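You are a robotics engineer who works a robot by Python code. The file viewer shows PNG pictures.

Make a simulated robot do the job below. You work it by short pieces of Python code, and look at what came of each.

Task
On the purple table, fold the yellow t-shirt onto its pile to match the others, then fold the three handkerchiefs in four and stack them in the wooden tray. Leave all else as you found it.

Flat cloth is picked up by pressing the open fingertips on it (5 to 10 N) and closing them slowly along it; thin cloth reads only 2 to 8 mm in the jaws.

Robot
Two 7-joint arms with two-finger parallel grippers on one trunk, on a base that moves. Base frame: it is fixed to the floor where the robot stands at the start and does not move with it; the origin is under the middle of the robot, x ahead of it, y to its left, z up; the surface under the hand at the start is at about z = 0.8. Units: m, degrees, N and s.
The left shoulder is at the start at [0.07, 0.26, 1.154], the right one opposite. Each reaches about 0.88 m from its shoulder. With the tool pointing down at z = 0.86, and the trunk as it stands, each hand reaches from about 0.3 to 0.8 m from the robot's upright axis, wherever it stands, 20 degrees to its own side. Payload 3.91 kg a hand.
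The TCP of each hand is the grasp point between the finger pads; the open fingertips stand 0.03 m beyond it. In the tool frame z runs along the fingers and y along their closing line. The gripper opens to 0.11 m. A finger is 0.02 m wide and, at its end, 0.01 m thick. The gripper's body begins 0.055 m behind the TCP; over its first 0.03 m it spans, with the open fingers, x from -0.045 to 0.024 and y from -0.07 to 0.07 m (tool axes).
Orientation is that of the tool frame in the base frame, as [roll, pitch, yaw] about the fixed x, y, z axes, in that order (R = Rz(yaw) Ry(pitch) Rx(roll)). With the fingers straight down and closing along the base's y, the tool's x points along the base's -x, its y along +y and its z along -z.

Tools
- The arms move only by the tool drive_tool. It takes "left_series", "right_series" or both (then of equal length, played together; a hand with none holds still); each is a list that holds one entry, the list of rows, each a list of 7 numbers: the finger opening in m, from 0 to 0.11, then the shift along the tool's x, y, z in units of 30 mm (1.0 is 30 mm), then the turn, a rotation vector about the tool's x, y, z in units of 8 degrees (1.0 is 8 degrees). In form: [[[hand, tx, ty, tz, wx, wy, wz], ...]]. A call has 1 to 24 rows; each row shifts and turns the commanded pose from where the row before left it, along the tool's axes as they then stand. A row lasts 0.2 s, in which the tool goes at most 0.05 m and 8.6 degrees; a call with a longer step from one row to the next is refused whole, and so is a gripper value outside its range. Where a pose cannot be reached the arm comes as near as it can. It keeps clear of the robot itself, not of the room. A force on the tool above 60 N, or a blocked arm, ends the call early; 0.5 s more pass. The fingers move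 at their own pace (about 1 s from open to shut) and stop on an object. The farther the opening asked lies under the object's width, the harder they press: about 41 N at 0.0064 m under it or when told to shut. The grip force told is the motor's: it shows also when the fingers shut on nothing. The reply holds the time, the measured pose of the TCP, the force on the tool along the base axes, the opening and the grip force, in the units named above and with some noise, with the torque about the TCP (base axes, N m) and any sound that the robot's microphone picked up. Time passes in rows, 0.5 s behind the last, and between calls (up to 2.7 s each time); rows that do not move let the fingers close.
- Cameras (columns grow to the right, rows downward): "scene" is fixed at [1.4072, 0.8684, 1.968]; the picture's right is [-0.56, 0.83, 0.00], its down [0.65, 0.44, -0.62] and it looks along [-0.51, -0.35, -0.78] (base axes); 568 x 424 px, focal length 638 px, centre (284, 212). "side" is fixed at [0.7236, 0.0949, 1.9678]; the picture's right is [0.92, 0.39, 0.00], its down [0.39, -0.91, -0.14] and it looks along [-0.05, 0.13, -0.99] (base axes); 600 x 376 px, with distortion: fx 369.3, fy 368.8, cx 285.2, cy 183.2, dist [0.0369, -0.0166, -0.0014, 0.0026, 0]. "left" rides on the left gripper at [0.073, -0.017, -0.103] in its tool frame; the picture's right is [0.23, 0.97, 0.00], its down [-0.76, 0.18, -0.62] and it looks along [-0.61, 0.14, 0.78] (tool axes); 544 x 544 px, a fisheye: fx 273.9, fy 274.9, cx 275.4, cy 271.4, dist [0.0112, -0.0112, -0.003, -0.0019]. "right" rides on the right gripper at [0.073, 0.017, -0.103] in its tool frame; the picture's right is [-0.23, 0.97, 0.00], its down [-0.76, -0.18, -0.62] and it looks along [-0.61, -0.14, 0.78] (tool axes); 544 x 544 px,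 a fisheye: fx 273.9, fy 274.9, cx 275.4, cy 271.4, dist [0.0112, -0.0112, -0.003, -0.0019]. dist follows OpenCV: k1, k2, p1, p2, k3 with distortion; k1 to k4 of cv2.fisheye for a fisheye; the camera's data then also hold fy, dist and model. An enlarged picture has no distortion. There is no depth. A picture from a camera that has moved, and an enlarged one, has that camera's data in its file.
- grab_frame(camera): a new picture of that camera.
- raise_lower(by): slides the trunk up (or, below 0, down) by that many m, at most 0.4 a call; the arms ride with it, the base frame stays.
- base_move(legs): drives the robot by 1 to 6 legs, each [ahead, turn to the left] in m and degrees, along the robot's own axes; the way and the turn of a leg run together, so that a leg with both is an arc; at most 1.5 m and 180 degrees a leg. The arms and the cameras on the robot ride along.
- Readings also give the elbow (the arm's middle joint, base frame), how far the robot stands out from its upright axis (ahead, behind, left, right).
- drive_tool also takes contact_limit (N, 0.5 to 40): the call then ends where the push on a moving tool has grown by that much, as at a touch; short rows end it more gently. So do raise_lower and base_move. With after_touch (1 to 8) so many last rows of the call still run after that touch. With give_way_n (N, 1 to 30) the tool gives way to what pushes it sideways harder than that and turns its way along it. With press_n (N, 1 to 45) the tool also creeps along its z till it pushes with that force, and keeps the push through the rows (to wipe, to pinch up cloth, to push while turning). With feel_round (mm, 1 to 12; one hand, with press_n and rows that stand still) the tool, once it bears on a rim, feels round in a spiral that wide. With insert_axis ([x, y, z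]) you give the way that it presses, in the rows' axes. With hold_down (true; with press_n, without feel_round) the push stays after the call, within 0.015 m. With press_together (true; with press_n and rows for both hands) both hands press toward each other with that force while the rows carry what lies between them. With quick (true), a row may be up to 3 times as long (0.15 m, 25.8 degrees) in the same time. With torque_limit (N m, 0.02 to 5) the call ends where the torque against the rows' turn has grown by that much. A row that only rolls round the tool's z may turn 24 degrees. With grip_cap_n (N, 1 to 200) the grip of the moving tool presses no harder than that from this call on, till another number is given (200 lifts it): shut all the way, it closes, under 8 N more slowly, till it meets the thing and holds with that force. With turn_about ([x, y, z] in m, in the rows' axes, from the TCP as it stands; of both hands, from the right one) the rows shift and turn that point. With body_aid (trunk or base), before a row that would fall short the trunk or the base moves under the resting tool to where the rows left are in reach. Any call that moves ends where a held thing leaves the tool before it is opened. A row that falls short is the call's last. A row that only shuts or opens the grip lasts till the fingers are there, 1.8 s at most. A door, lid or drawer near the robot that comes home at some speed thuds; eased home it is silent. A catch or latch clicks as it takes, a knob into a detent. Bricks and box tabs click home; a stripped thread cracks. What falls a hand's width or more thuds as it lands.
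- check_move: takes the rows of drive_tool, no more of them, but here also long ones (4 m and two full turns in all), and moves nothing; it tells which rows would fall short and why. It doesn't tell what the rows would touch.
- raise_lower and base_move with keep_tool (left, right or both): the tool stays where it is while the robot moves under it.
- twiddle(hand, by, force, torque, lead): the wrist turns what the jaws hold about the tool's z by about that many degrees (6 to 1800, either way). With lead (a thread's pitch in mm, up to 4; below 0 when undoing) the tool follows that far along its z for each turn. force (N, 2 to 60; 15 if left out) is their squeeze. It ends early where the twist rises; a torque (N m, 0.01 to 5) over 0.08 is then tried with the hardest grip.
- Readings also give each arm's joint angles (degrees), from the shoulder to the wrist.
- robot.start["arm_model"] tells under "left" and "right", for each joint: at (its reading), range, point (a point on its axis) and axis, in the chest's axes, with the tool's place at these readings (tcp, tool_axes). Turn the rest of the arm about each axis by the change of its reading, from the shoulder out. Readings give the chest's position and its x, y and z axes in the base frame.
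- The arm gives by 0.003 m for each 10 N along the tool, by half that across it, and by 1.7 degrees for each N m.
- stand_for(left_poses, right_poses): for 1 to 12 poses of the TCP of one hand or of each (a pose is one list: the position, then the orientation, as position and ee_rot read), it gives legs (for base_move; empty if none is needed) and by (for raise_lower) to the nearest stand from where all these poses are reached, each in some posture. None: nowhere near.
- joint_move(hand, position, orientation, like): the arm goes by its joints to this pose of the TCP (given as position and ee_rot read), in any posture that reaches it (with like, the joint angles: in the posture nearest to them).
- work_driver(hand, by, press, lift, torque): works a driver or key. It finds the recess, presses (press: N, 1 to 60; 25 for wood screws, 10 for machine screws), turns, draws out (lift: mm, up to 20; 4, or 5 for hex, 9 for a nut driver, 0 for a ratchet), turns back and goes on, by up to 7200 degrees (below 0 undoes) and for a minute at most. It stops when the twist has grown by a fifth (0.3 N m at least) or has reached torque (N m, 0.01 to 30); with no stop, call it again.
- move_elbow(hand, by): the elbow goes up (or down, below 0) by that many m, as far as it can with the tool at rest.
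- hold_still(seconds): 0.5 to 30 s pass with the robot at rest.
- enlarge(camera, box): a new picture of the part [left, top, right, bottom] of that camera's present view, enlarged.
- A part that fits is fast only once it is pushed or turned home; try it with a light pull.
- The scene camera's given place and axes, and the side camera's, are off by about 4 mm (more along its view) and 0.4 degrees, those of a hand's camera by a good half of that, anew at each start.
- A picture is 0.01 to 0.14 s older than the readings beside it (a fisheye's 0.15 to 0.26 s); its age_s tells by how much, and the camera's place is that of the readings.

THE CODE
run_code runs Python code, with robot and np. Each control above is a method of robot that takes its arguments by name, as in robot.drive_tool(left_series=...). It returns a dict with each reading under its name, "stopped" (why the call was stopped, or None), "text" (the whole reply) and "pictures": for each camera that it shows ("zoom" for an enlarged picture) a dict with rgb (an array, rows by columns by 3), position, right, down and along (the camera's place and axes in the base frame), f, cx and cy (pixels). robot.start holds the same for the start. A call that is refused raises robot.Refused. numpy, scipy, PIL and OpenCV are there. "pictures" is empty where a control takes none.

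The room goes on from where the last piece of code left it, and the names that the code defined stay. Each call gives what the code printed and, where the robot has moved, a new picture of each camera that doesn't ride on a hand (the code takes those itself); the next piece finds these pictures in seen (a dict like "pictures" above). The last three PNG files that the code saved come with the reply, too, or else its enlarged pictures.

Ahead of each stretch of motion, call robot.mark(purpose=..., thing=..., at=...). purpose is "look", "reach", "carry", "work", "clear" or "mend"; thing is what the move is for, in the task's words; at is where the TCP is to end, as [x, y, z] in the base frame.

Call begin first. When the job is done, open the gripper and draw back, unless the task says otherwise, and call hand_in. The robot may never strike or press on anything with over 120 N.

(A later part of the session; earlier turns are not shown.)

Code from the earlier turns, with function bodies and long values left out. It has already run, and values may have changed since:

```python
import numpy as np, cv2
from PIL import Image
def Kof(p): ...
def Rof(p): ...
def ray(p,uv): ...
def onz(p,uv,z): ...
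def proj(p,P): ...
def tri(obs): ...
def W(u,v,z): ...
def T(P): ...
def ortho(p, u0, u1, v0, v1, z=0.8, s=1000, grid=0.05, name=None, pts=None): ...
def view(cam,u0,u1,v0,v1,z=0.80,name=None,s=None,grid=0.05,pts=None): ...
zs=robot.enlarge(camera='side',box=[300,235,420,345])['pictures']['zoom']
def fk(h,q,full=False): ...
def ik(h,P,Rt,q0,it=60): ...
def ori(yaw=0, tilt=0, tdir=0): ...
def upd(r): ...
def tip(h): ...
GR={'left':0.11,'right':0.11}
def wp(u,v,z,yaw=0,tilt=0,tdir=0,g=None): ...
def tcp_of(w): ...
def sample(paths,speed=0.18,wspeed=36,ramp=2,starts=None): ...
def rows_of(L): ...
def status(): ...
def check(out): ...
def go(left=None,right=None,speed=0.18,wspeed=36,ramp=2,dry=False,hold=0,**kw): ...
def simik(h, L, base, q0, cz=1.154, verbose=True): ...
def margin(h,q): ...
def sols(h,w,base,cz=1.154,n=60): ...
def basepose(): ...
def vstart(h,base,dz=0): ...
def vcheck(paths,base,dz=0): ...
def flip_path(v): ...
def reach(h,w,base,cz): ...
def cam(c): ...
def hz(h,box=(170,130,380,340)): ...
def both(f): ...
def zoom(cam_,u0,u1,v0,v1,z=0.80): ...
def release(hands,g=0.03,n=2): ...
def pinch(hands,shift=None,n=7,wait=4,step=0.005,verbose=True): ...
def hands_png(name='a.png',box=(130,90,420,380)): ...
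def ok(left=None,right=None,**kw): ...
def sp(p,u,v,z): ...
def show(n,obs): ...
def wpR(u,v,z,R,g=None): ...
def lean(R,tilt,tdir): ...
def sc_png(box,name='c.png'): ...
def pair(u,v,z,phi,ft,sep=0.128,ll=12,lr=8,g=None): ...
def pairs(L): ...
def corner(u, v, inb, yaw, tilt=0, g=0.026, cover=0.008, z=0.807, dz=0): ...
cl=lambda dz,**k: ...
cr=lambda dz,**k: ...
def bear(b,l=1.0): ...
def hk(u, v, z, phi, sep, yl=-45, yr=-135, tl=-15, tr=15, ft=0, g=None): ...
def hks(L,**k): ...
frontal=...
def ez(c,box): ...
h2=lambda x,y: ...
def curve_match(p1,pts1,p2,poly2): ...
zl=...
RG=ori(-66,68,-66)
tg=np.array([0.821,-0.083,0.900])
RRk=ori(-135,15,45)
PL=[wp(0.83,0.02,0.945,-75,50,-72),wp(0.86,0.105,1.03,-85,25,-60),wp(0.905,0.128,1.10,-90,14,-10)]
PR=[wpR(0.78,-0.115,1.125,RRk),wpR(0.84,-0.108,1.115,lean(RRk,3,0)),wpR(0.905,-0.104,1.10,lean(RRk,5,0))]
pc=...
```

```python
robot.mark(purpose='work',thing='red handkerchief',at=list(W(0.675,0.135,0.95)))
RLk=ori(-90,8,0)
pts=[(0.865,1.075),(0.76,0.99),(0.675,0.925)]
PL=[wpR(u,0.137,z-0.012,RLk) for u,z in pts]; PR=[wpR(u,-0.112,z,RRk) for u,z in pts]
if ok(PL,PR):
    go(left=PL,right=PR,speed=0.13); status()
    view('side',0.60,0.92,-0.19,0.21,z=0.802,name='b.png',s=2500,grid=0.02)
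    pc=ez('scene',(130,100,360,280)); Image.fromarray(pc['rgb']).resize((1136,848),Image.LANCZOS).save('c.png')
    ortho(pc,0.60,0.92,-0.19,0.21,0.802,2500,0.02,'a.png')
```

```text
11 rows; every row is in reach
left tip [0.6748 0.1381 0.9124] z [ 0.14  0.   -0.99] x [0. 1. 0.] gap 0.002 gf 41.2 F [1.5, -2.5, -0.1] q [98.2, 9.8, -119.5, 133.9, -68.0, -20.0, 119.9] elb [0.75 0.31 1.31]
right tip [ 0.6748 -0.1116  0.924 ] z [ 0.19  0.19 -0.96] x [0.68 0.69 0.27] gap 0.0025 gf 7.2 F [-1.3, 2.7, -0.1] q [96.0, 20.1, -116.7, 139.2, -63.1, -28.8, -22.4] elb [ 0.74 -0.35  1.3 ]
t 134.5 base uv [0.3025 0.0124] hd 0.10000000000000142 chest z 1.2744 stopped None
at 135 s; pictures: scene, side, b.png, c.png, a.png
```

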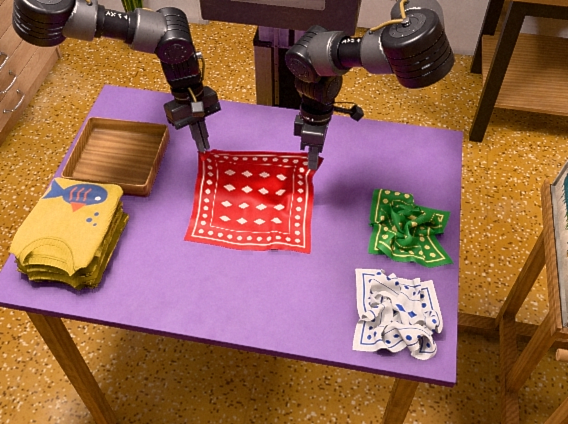

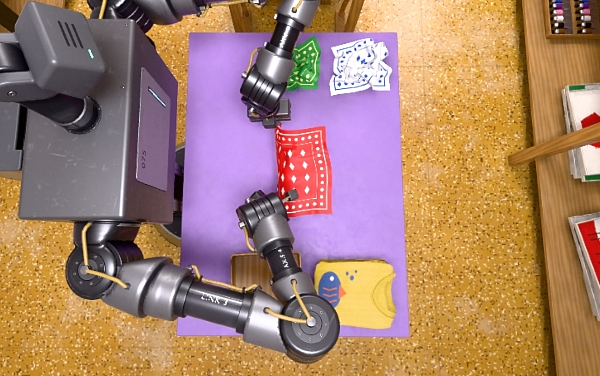

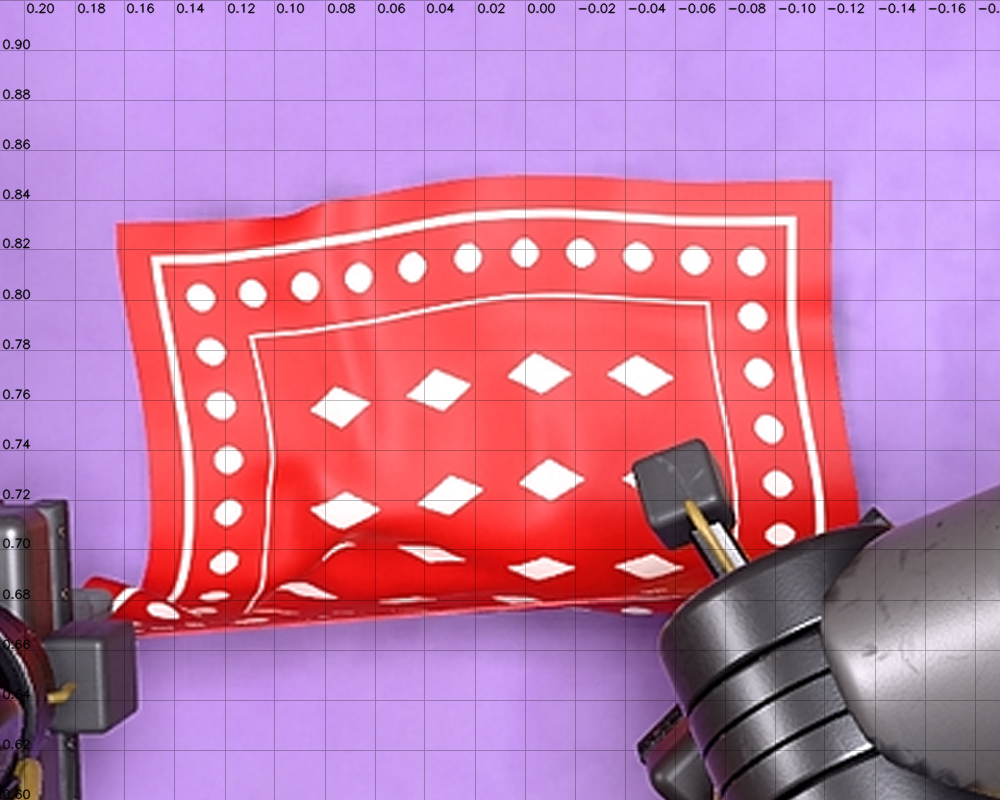

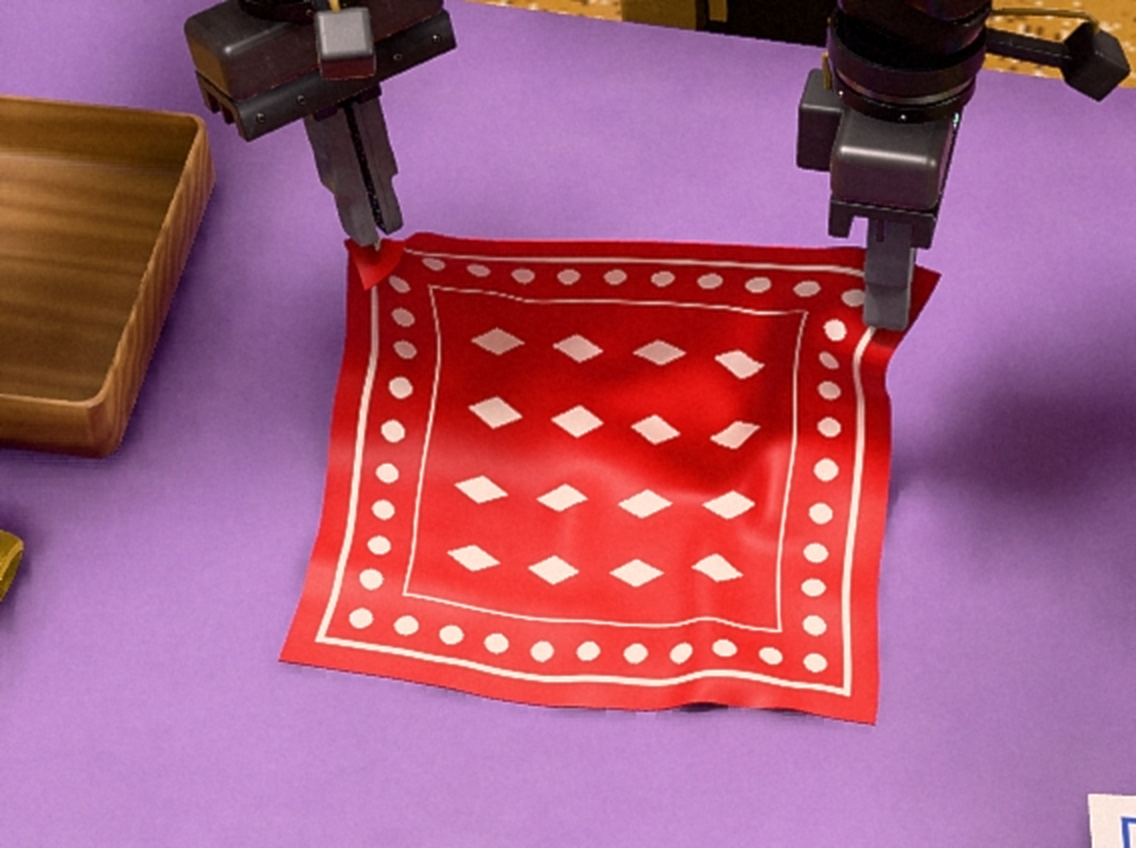

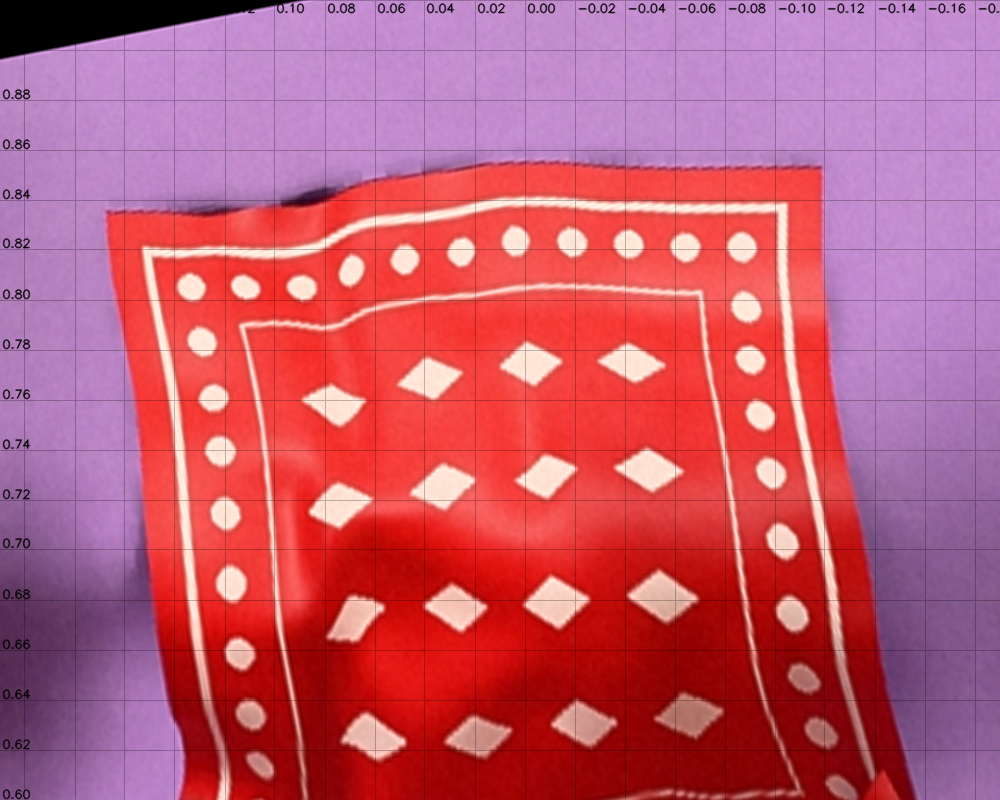

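```python
robot.mark(purpose='work',thing='red handkerchief',at=list(W(0.81,0.143,0.84)))
PL=[wp(0.715,0.137,0.895,-90,0),wp(0.765,0.141,0.845,-90,15,180),wp(0.797,0.144,0.817,-90,26,180)]
PR=[wpR(0.728,-0.105,0.905,RRk),wpR(0.787,-0.101,0.848,RRk),wpR(0.824,-0.097,0.813,RRk)]
if ok(PL,PR):
    go(left=PL,right=PR,speed=0.11); status()
    view('side',0.64,0.92,-0.19,0.21,z=0.803,name='b.png',s=2500,grid=0.02)
    pc=ez('scene',(150,130,350,280)); Image.fromarray(pc['rgb']).resize((1136,848),Image.LANCZOS).save('c.png')
    hands_png(box=(160,90,400,330))
```

```text
8 rows; every row is in reach
left tip [0.7977 0.1443 0.8165] z [-0.44  0.   -0.9 ] x [0. 1. 0.] gap 0.002 gf 41.4 F [0.2, -0.4, 0.2] q [84.8, 1.1, -130.9, 59.5, -64.5, 37.9, 59.3] elb [0.75 0.26 1.22]
right tip [ 0.8238 -0.0982  0.8125] z [ 0.18  0.18 -0.97] x [0.69 0.68 0.25] gap 0.0022 gf 5.7 F [-0.5, 0.6, 0.3] q [82.7, 20.1, -117.1, 97.2, -48.4, -17.7, -61.9] elb [ 0.73 -0.35  1.22]
t 137.3 base uv [0.3025 0.0124] hd 0.10000000000000142 chest z 1.275 stopped None
at 137 s; pictures: scene, side, b.png, c.png, a.png
```

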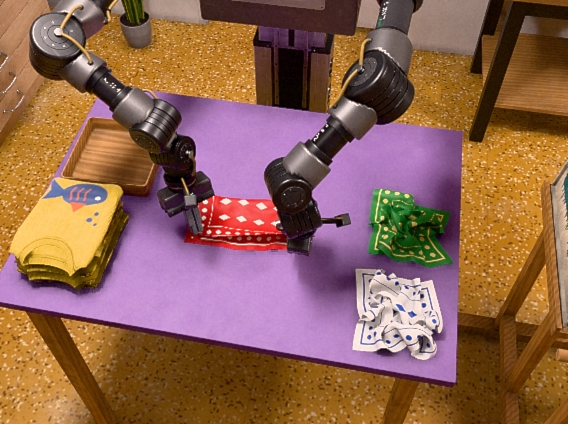

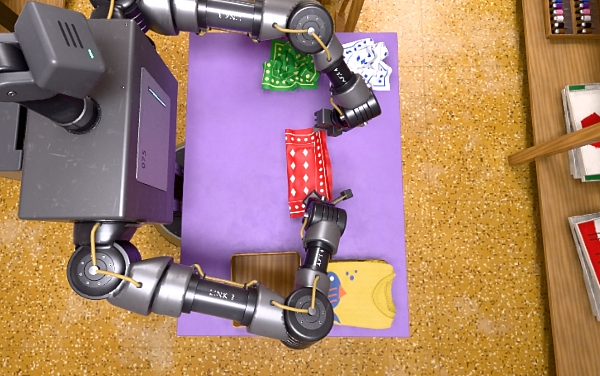

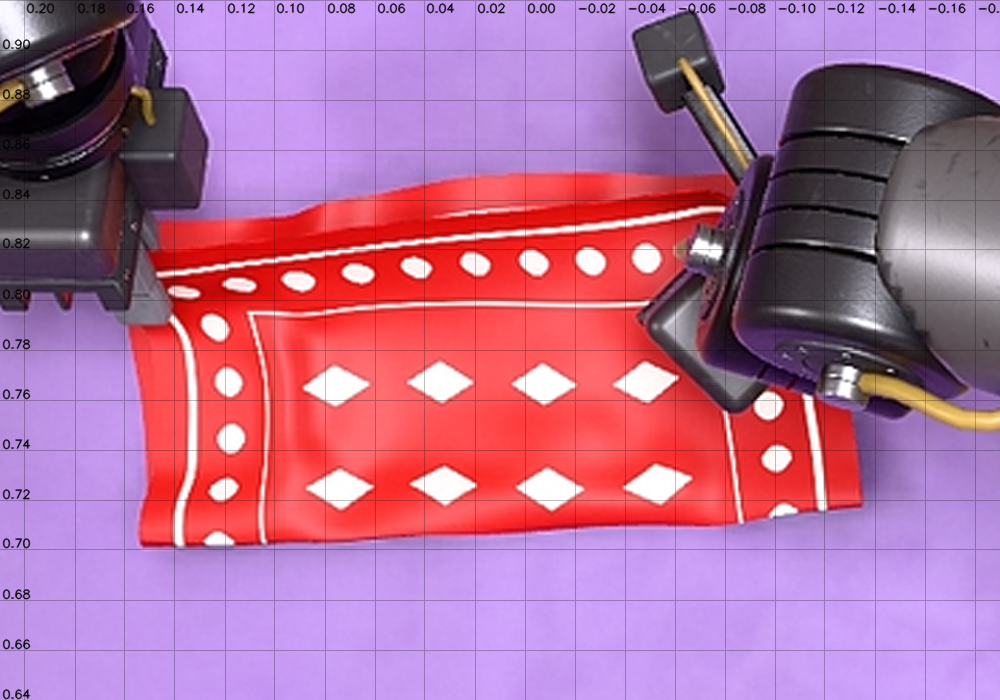

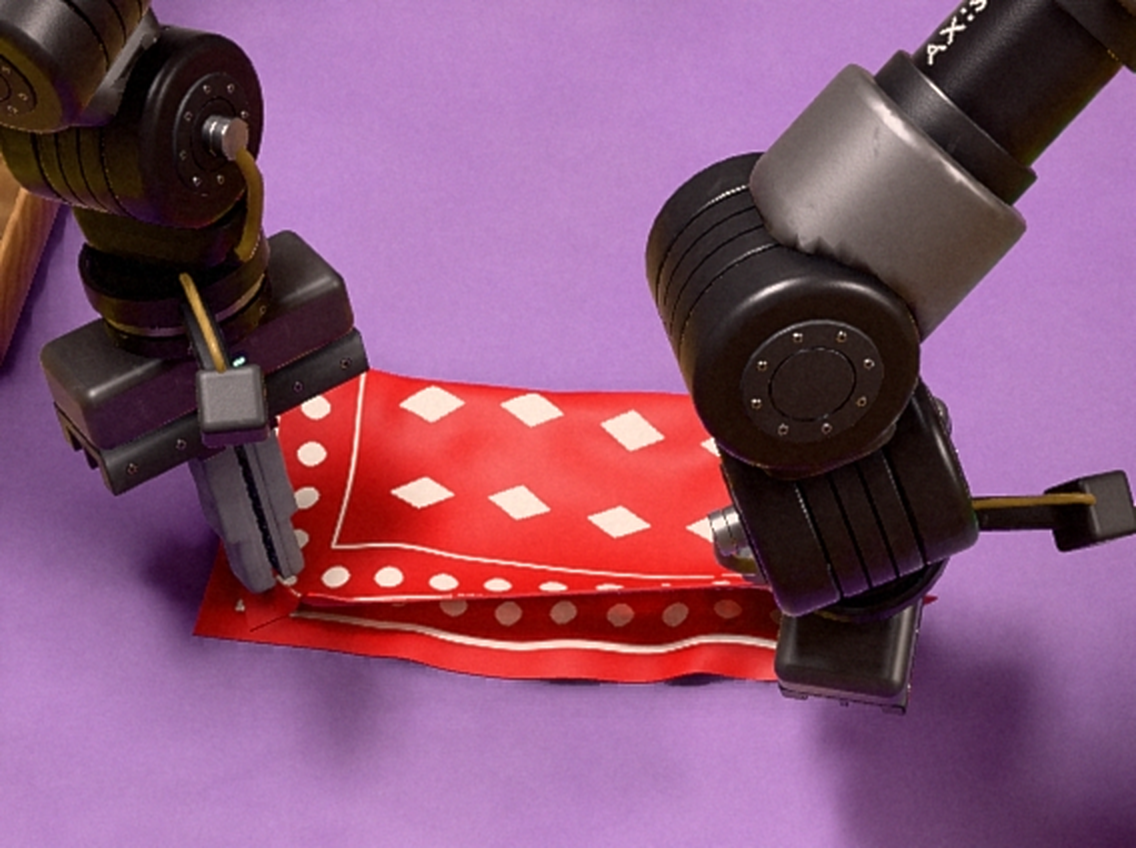

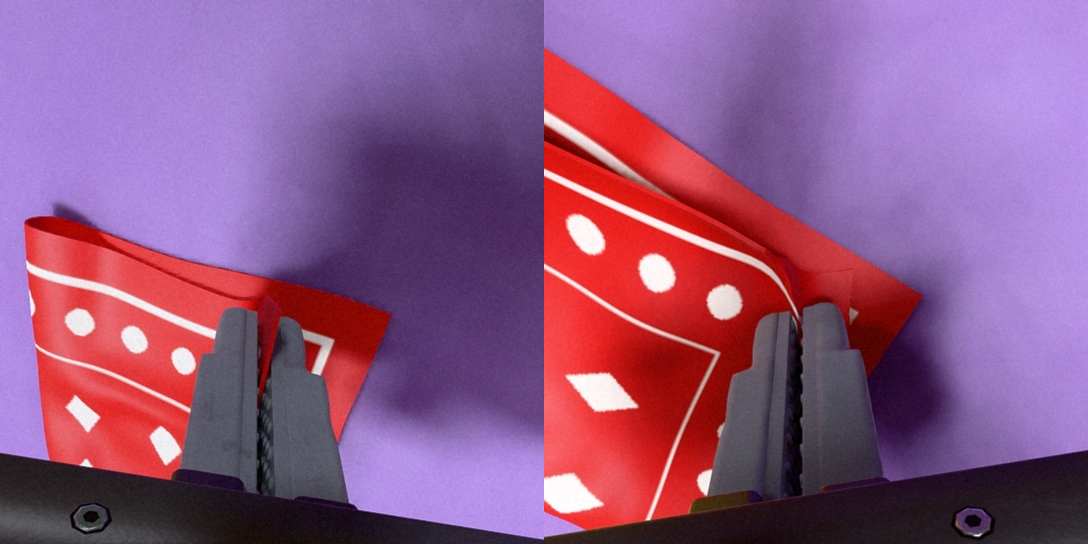

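```python
robot.mark(purpose='clear',thing='red handkerchief',at=list(W(0.84,0.14,0.89)))
release(['left','right'],0.026,1)
RLc=ori(-180,15,180); RRc=ori(-180,15,0)
robot.mark(purpose='reach',thing='red handkerchief',at=list(W(0.83,0.016,0.835)))
PL=[wp(0.822,0.144,0.84,-90,22,180),wp(0.835,0.11,0.875,-125,18,180,g=0.044),wpR(0.838,0.016,0.855,RLc)]
PR=[wpR(0.818,-0.104,0.84,RRk),wp(0.76,-0.08,0.875,-155,15,20,g=0.044),wpR(0.712,0.011,0.855,RRc)]
if ok(PL,PR):
    go(left=PL,right=PR); status()
    La=cam('left');Ra=cam('right')
    ortho(La,0.66,0.90,-0.16,0.20,0.803,2500,0.02,'a.png')
    ortho(Ra,0.66,0.90,-0.16,0.20,0.803,2500,0.02,'b.png')
    sc_png((150,130,350,280))
```

```text
16 rows; every row is in reach
left tip [0.8383 0.0154 0.8562] z [-0.26 -0.   -0.96] x [ 0.96 -0.   -0.26] gap 0.044 gf 0.0 F [0.3, 0.2, 0.0] q [88.3, -13.9, -130.0, 50.1, -62.5, 37.2, -21.5] elb [0.73 0.16 1.25]
right tip [0.7119 0.0107 0.8548] z [ 0.26  0.   -0.97] x [0.97 0.   0.26] gap 0.0442 gf 0.0 F [-0.1, 0.0, -0.5] q [89.5, -9.0, -120.0, 109.7, -68.9, -23.4, 28.2] elb [ 0.74 -0.16  1.26]
t 141.8 base uv [0.3025 0.0124] hd 0.10000000000000142 chest z 1.2755 stopped None
at 142 s; pictures: scene, side, a.png, b.png, c.png
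```

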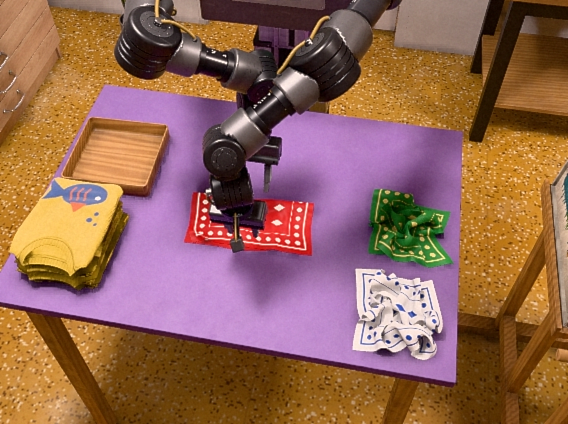

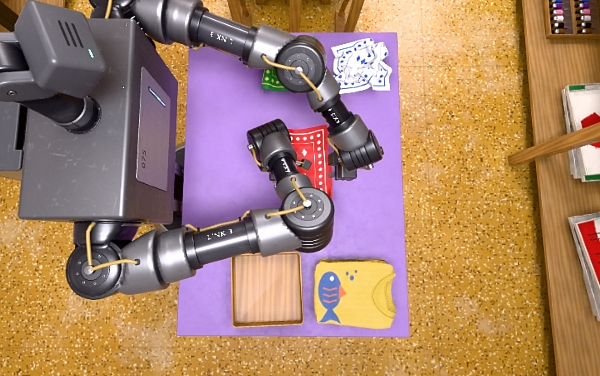

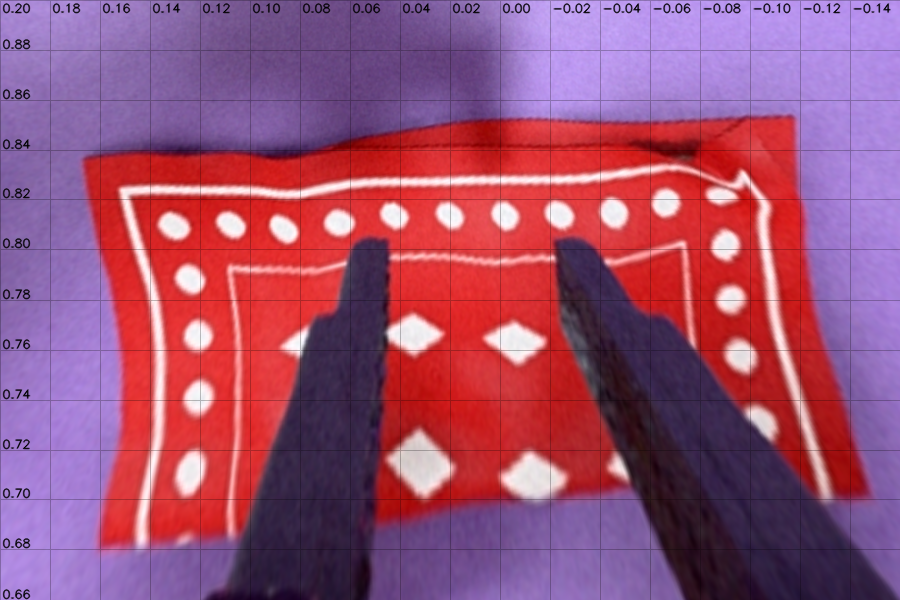

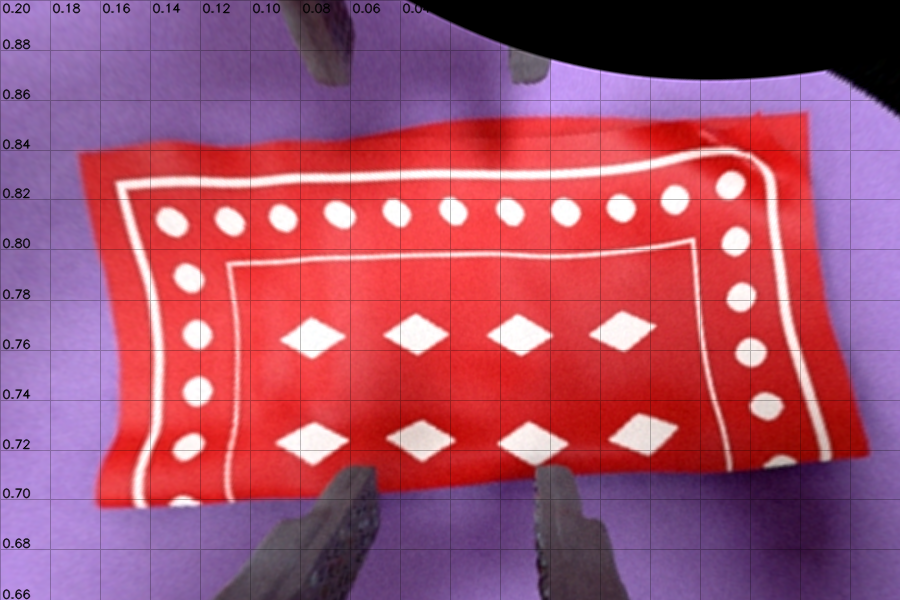

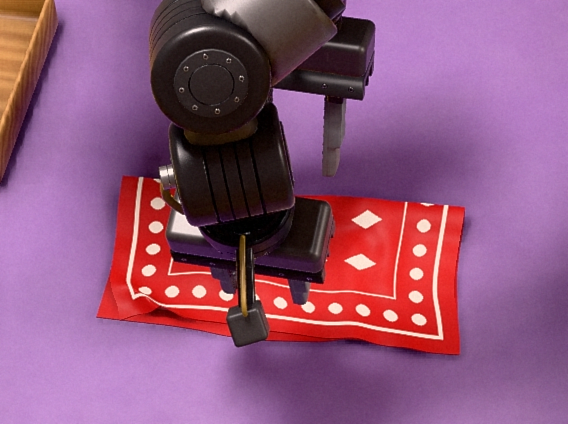

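```python
def pinch(hands,shift=None,n=7,wait=4,step=0.005,last=0.015,verbose=True):
    kw={}; shift=shift or {}
    g0=max(GR[h] for h in hands); k=max(2,int(np.ceil((g0-last)/step)))
    for h in hands:
        gs=np.linspace(GR[h],last,k+1); d=tip(h)[1].T@np.array(shift.get(h,(0,0,0)),float)/0.03/k
        if not d.any(): d=np.array([0.002,0,0])
        kw[h+'_series']=[[[GR[h],0,0,0,0,0,0]]*wait+[[float(g)]+[float(x) for x in d]+[0,0,0] for g in gs[1:]]+[[0,0,0,0,0,0,0]]*2]
    r=upd(robot.drive_tool(press_n=n,**kw))
    for h in hands: GR[h]=0.0
    if r['stopped']: print(r['text'])
    if verbose: status()
    return r
PL=[wpR(0.826,0.020,0.808,RLc)]; PR=[wpR(0.724,0.010,0.808,RRc)]
if ok(PL,PR):
    go(left=PL,right=PR,speed=0.1)
    pinch(['left','right'],n=7)
    hands_png(box=(130,20,420,310)); sc_png((150,130,350,280))
```

```text
4 rows; every row is in reach
left tip [0.8246 0.0209 0.8041] z [-0.26 -0.   -0.97] x [ 0.97  0.01 -0.26] gap 0.0039 gf 4.5 F [-1.3, 0.3, 7.4] q [81.6, -13.4, -128.4, 47.0, -62.6, 31.1, -23.8] elb [0.73 0.16 1.2 ]
right tip [0.726  0.0106 0.8047] z [ 0.26 -0.   -0.97] x [0.97 0.   0.26] gap 0.005 gf 8.6 F [0.5, -0.5, 7.6] q [83.5, -8.5, -123.6, 101.0, -64.3, -26.4, 19.8] elb [ 0.74 -0.17  1.22]
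t 151.1 base uv [0.3025 0.0124] hd 0.10000000000000142 chest z 1.2748 stopped None
at 151 s; pictures: scene, side, a.png, c.png
```

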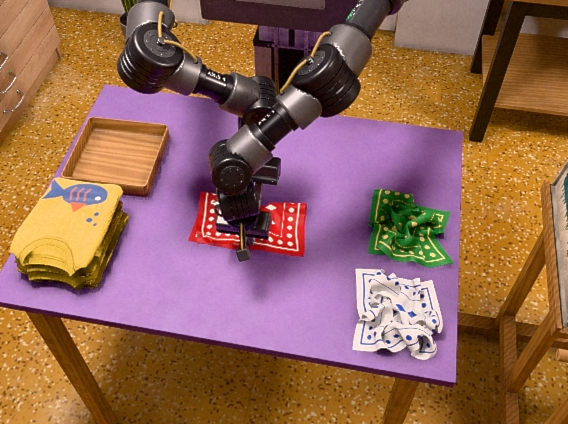

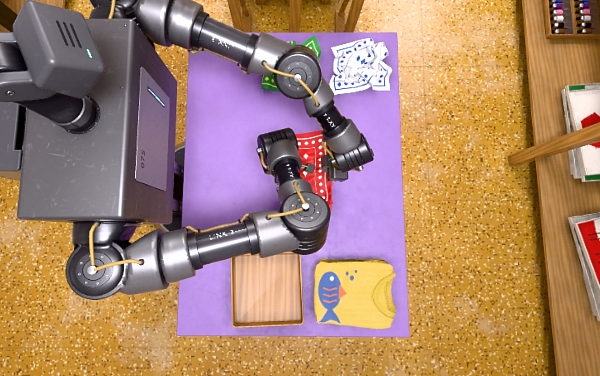

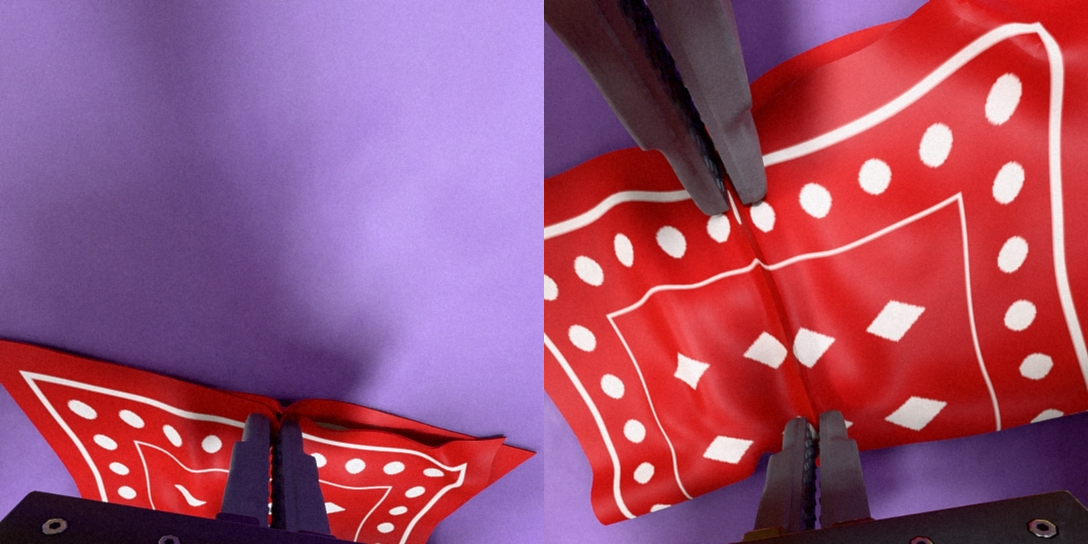

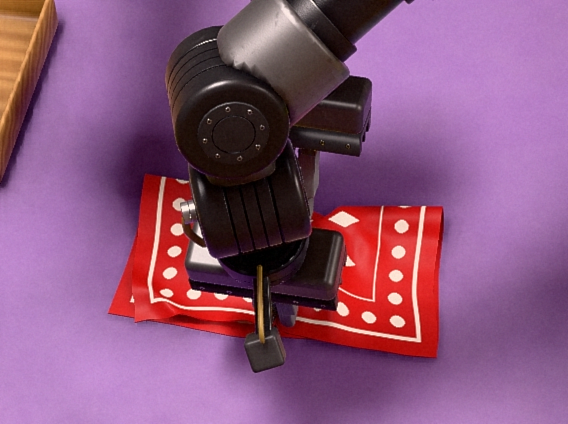

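```python
robot.mark(purpose='carry',thing='red handkerchief',at=list(W(0.65,-0.30,0.85)))
def cp(u,v,z,phi,ft,sep,ll=15,lr=15): return (u,v,z,phi,ft,sep,ll,lr)
P=pairs([cp(0.776,0.015,0.87,5,0,0.10),cp(0.785,0.0,0.955,12,0,0.10),cp(0.82,-0.06,0.995,42,5,0.10)])
if ok(**P,speed=0.13):
    go(**P,speed=0.13,grip_cap_n=35); status()
    hands_png(box=(130,20,420,310)); sc_png((110,110,310,260))
```

```text
13 rows; every row is in reach
left off by [ 0.0002 -0.0013 -0.0038]
left tip [ 0.8574 -0.0279  0.9912] z [-0.13 -0.23 -0.96] x [ 0.72  0.64 -0.26] gap 0.0022 gf 40.7 F [0.2, -0.1, -0.4] q [96.3, -1.6, -102.6, 66.7, -70.2, 22.8, 23.7] elb [0.75 0.23 1.31]
right tip [ 0.7833 -0.0941  0.9916] z [ 0.25  0.11 -0.96] x [0.72 0.64 0.26] gap 0.0022 gf 33.8 F [-0.2, 0.2, -0.4] q [106.6, 18.4, -112.6, 122.3, -63.9, -11.1, -29.7] elb [ 0.73 -0.34  1.37]
t 154.2 base uv [0.3025 0.0124] hd 0.10000000000000142 chest z 1.2745 stopped None
at 155 s; pictures: scene, side, a.png, c.png
```

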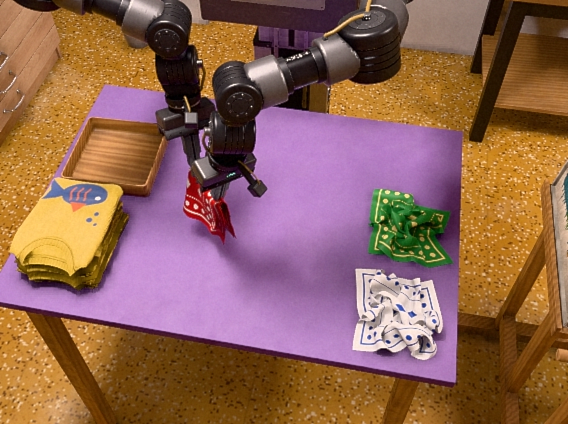

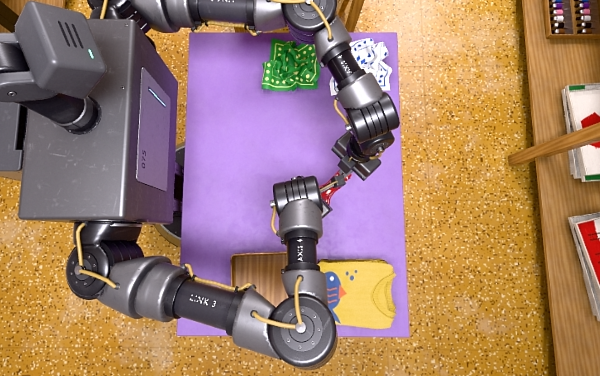

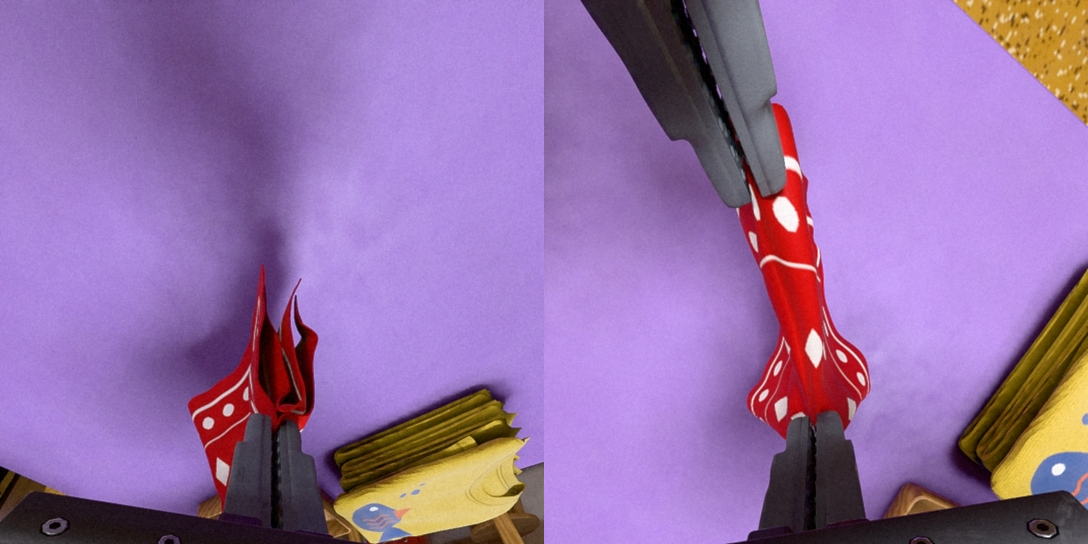

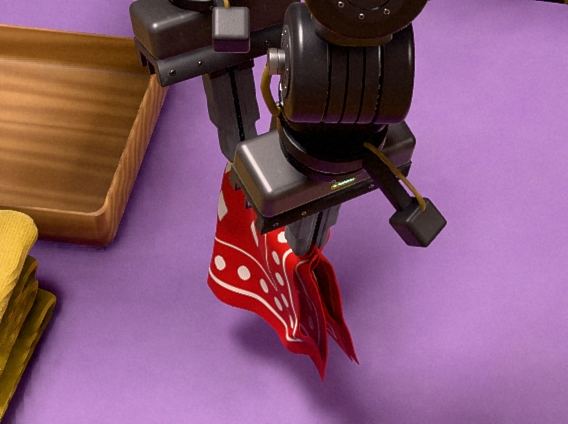

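```python
P=pairs([cp(0.815,-0.075,1.03,42.5,8,0.10)])
if ok(**P):
    go(**P,speed=0.15,ramp=1)
    r=upd(robot.base_move(legs=[[0,-40]])); status()
    La=cam('left');Ra=cam('right')
    pt=ez('scene',(40,60,200,210)); ps=ez('side',(215,235,320,340))
    Image.fromarray(pt['rgb']).resize((1136,848),Image.LANCZOS).save('c.png')
    Image.fromarray(np.hstack([ortho(La,0.52,0.78,-0.48,-0.22,0.808,2500,0.02),ortho(Ra,0.52,0.78,-0.48,-0.22,0.808,2500,0.02)])).save('a.png')
    Image.fromarray(np.hstack([ortho(zs,0.52,0.78,-0.48,-0.22,0.808,2500,0.02),ortho(ps,0.52,0.78,-0.48,-0.22,0.808,2500,0.02)])).save('b.png')
```

```text
4 rows; every row is in reach
left tip [ 0.6899 -0.381   1.0299] z [-0.25 -0.15 -0.96] x [ 0.97  0.04 -0.26] gap 0.0022 gf 41.1 F [0.2, 0.0, -0.1] q [98.8, 0.2, -97.9, 72.3, -70.8, 20.5, 29.2] elb [ 0.79 -0.1   1.33]
right tip [ 0.59   -0.3859  1.0294] z [ 0.26 -0.13 -0.96] x [0.96 0.04 0.26] gap 0.0022 gf 34.1 F [0.4, 0.3, -0.4] q [112.7, 18.7, -112.0, 126.7, -66.5, -8.1, -25.8] elb [ 0.39 -0.53  1.4 ]
t 160.5 base uv [0.3031 0.0155] hd -40.2 chest z 1.2742 stopped None
at 161 s; pictures: scene, side, c.png, a.png, b.png
```

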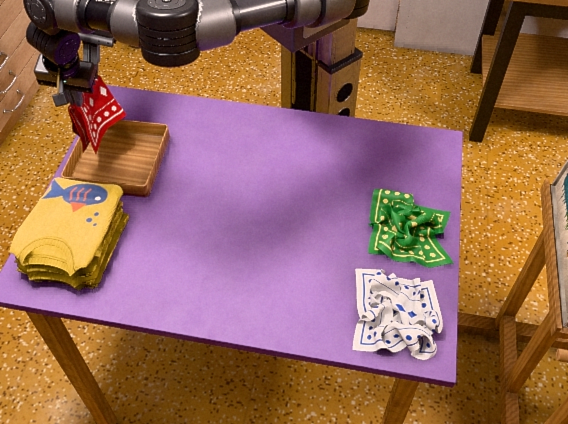

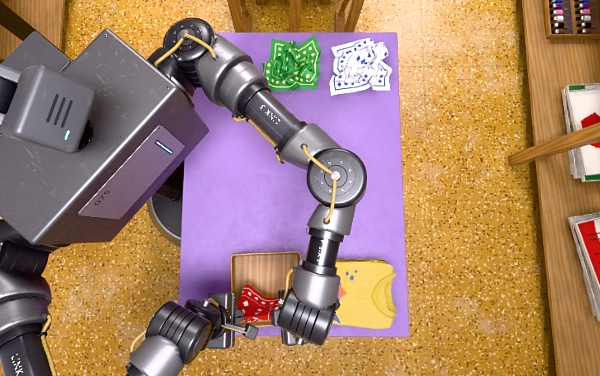

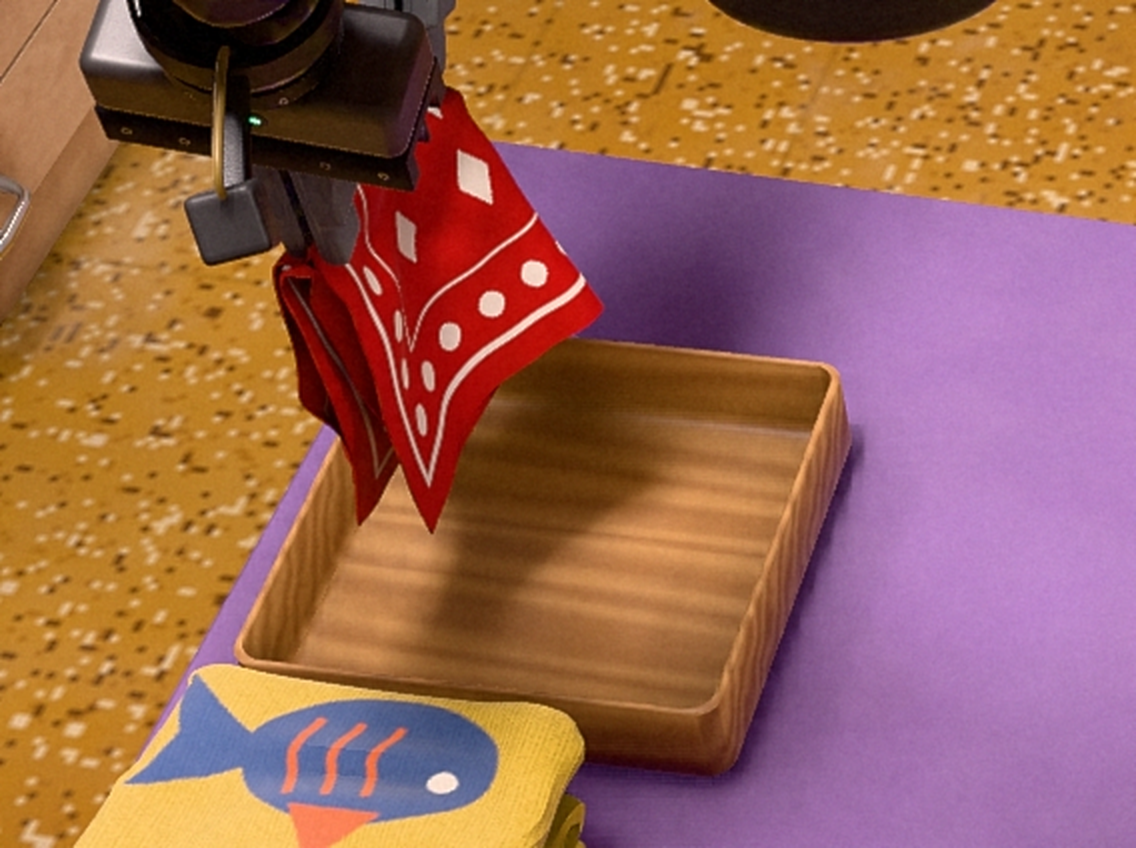

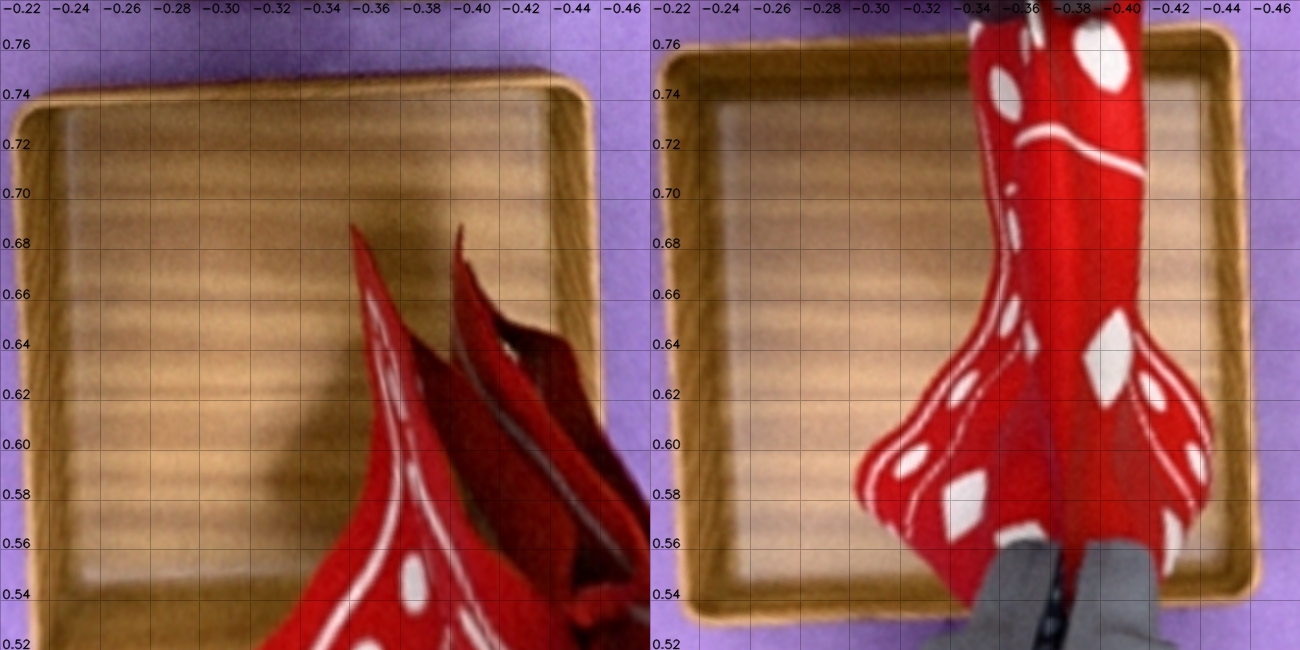

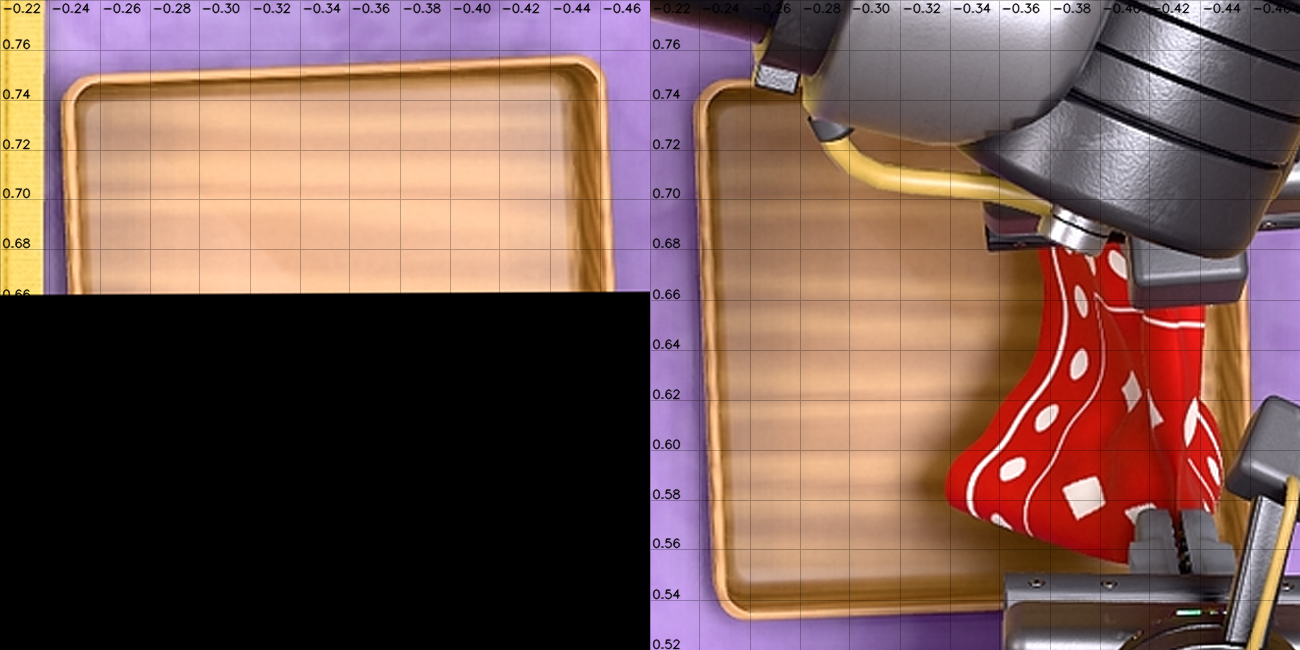

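```python
def tu(v): return 0.645-(v+0.346)*0.044
P1=pairs([cp(tu(-0.47),-0.47,1.0,2.5,25,0.10,12,18),cp(tu(-0.505),-0.505,0.965,2.5,32,0.10,10,20),cp(tu(-0.495),-0.495,0.936,2.5,32,0.10,10,20)])
P2=pairs([cp(tu(-0.44),-0.44,0.893,2.5,30,0.10,11,19),cp(tu(-0.37),-0.37,0.858,2.5,22,0.10,13,17),cp(tu(-0.315),-0.315,0.83,2.5,13,0.10,14,16),cp(tu(-0.293),-0.293,0.823,2.5,10,0.10,14,16)])
if ok(P1['left']+P2['left'],P1['right']+P2['right'],speed=0.12):
    go(**P1,speed=0.15); go(**P2,speed=0.09); status()
    La=cam('left');Ra=cam('right')
    Image.fromarray(np.hstack([ortho(La,0.52,0.78,-0.48,-0.22,0.812,2500,0.02),ortho(Ra,0.52,0.78,-0.48,-0.22,0.812,2500,0.02)])).save('a.png')
    view('side',0.52,0.78,-0.48,-0.22,z=0.812,name='b.png',s=2500,grid=0.02); sc_png((50,90,190,205))
```

```text
19 rows; every row is in reach
left tip [ 0.6936 -0.2898  0.8232] z [-0.23 -0.18 -0.95] x [ 0.97  0.04 -0.25] gap 0.0022 gf 41.5 F [-0.9, -0.6, 0.3] q [78.7, 12.4, -107.2, 86.7, -54.5, -1.6, 26.2] elb [ 0.84 -0.03  1.19]
right tip [ 0.593  -0.296   0.8234] z [ 0.28 -0.17 -0.95] x [0.96 0.04 0.28] gap 0.0022 gf 33.4 F [1.1, 0.0, 0.6] q [85.4, -0.5, -124.3, 114.1, -64.5, -36.1, -17.6] elb [ 0.5  -0.45  1.23]
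t 166.1 base uv [0.3031 0.0155] hd -40.2 chest z 1.2737 stopped None
at 166 s; pictures: scene, side, a.png, b.png, c.png
```

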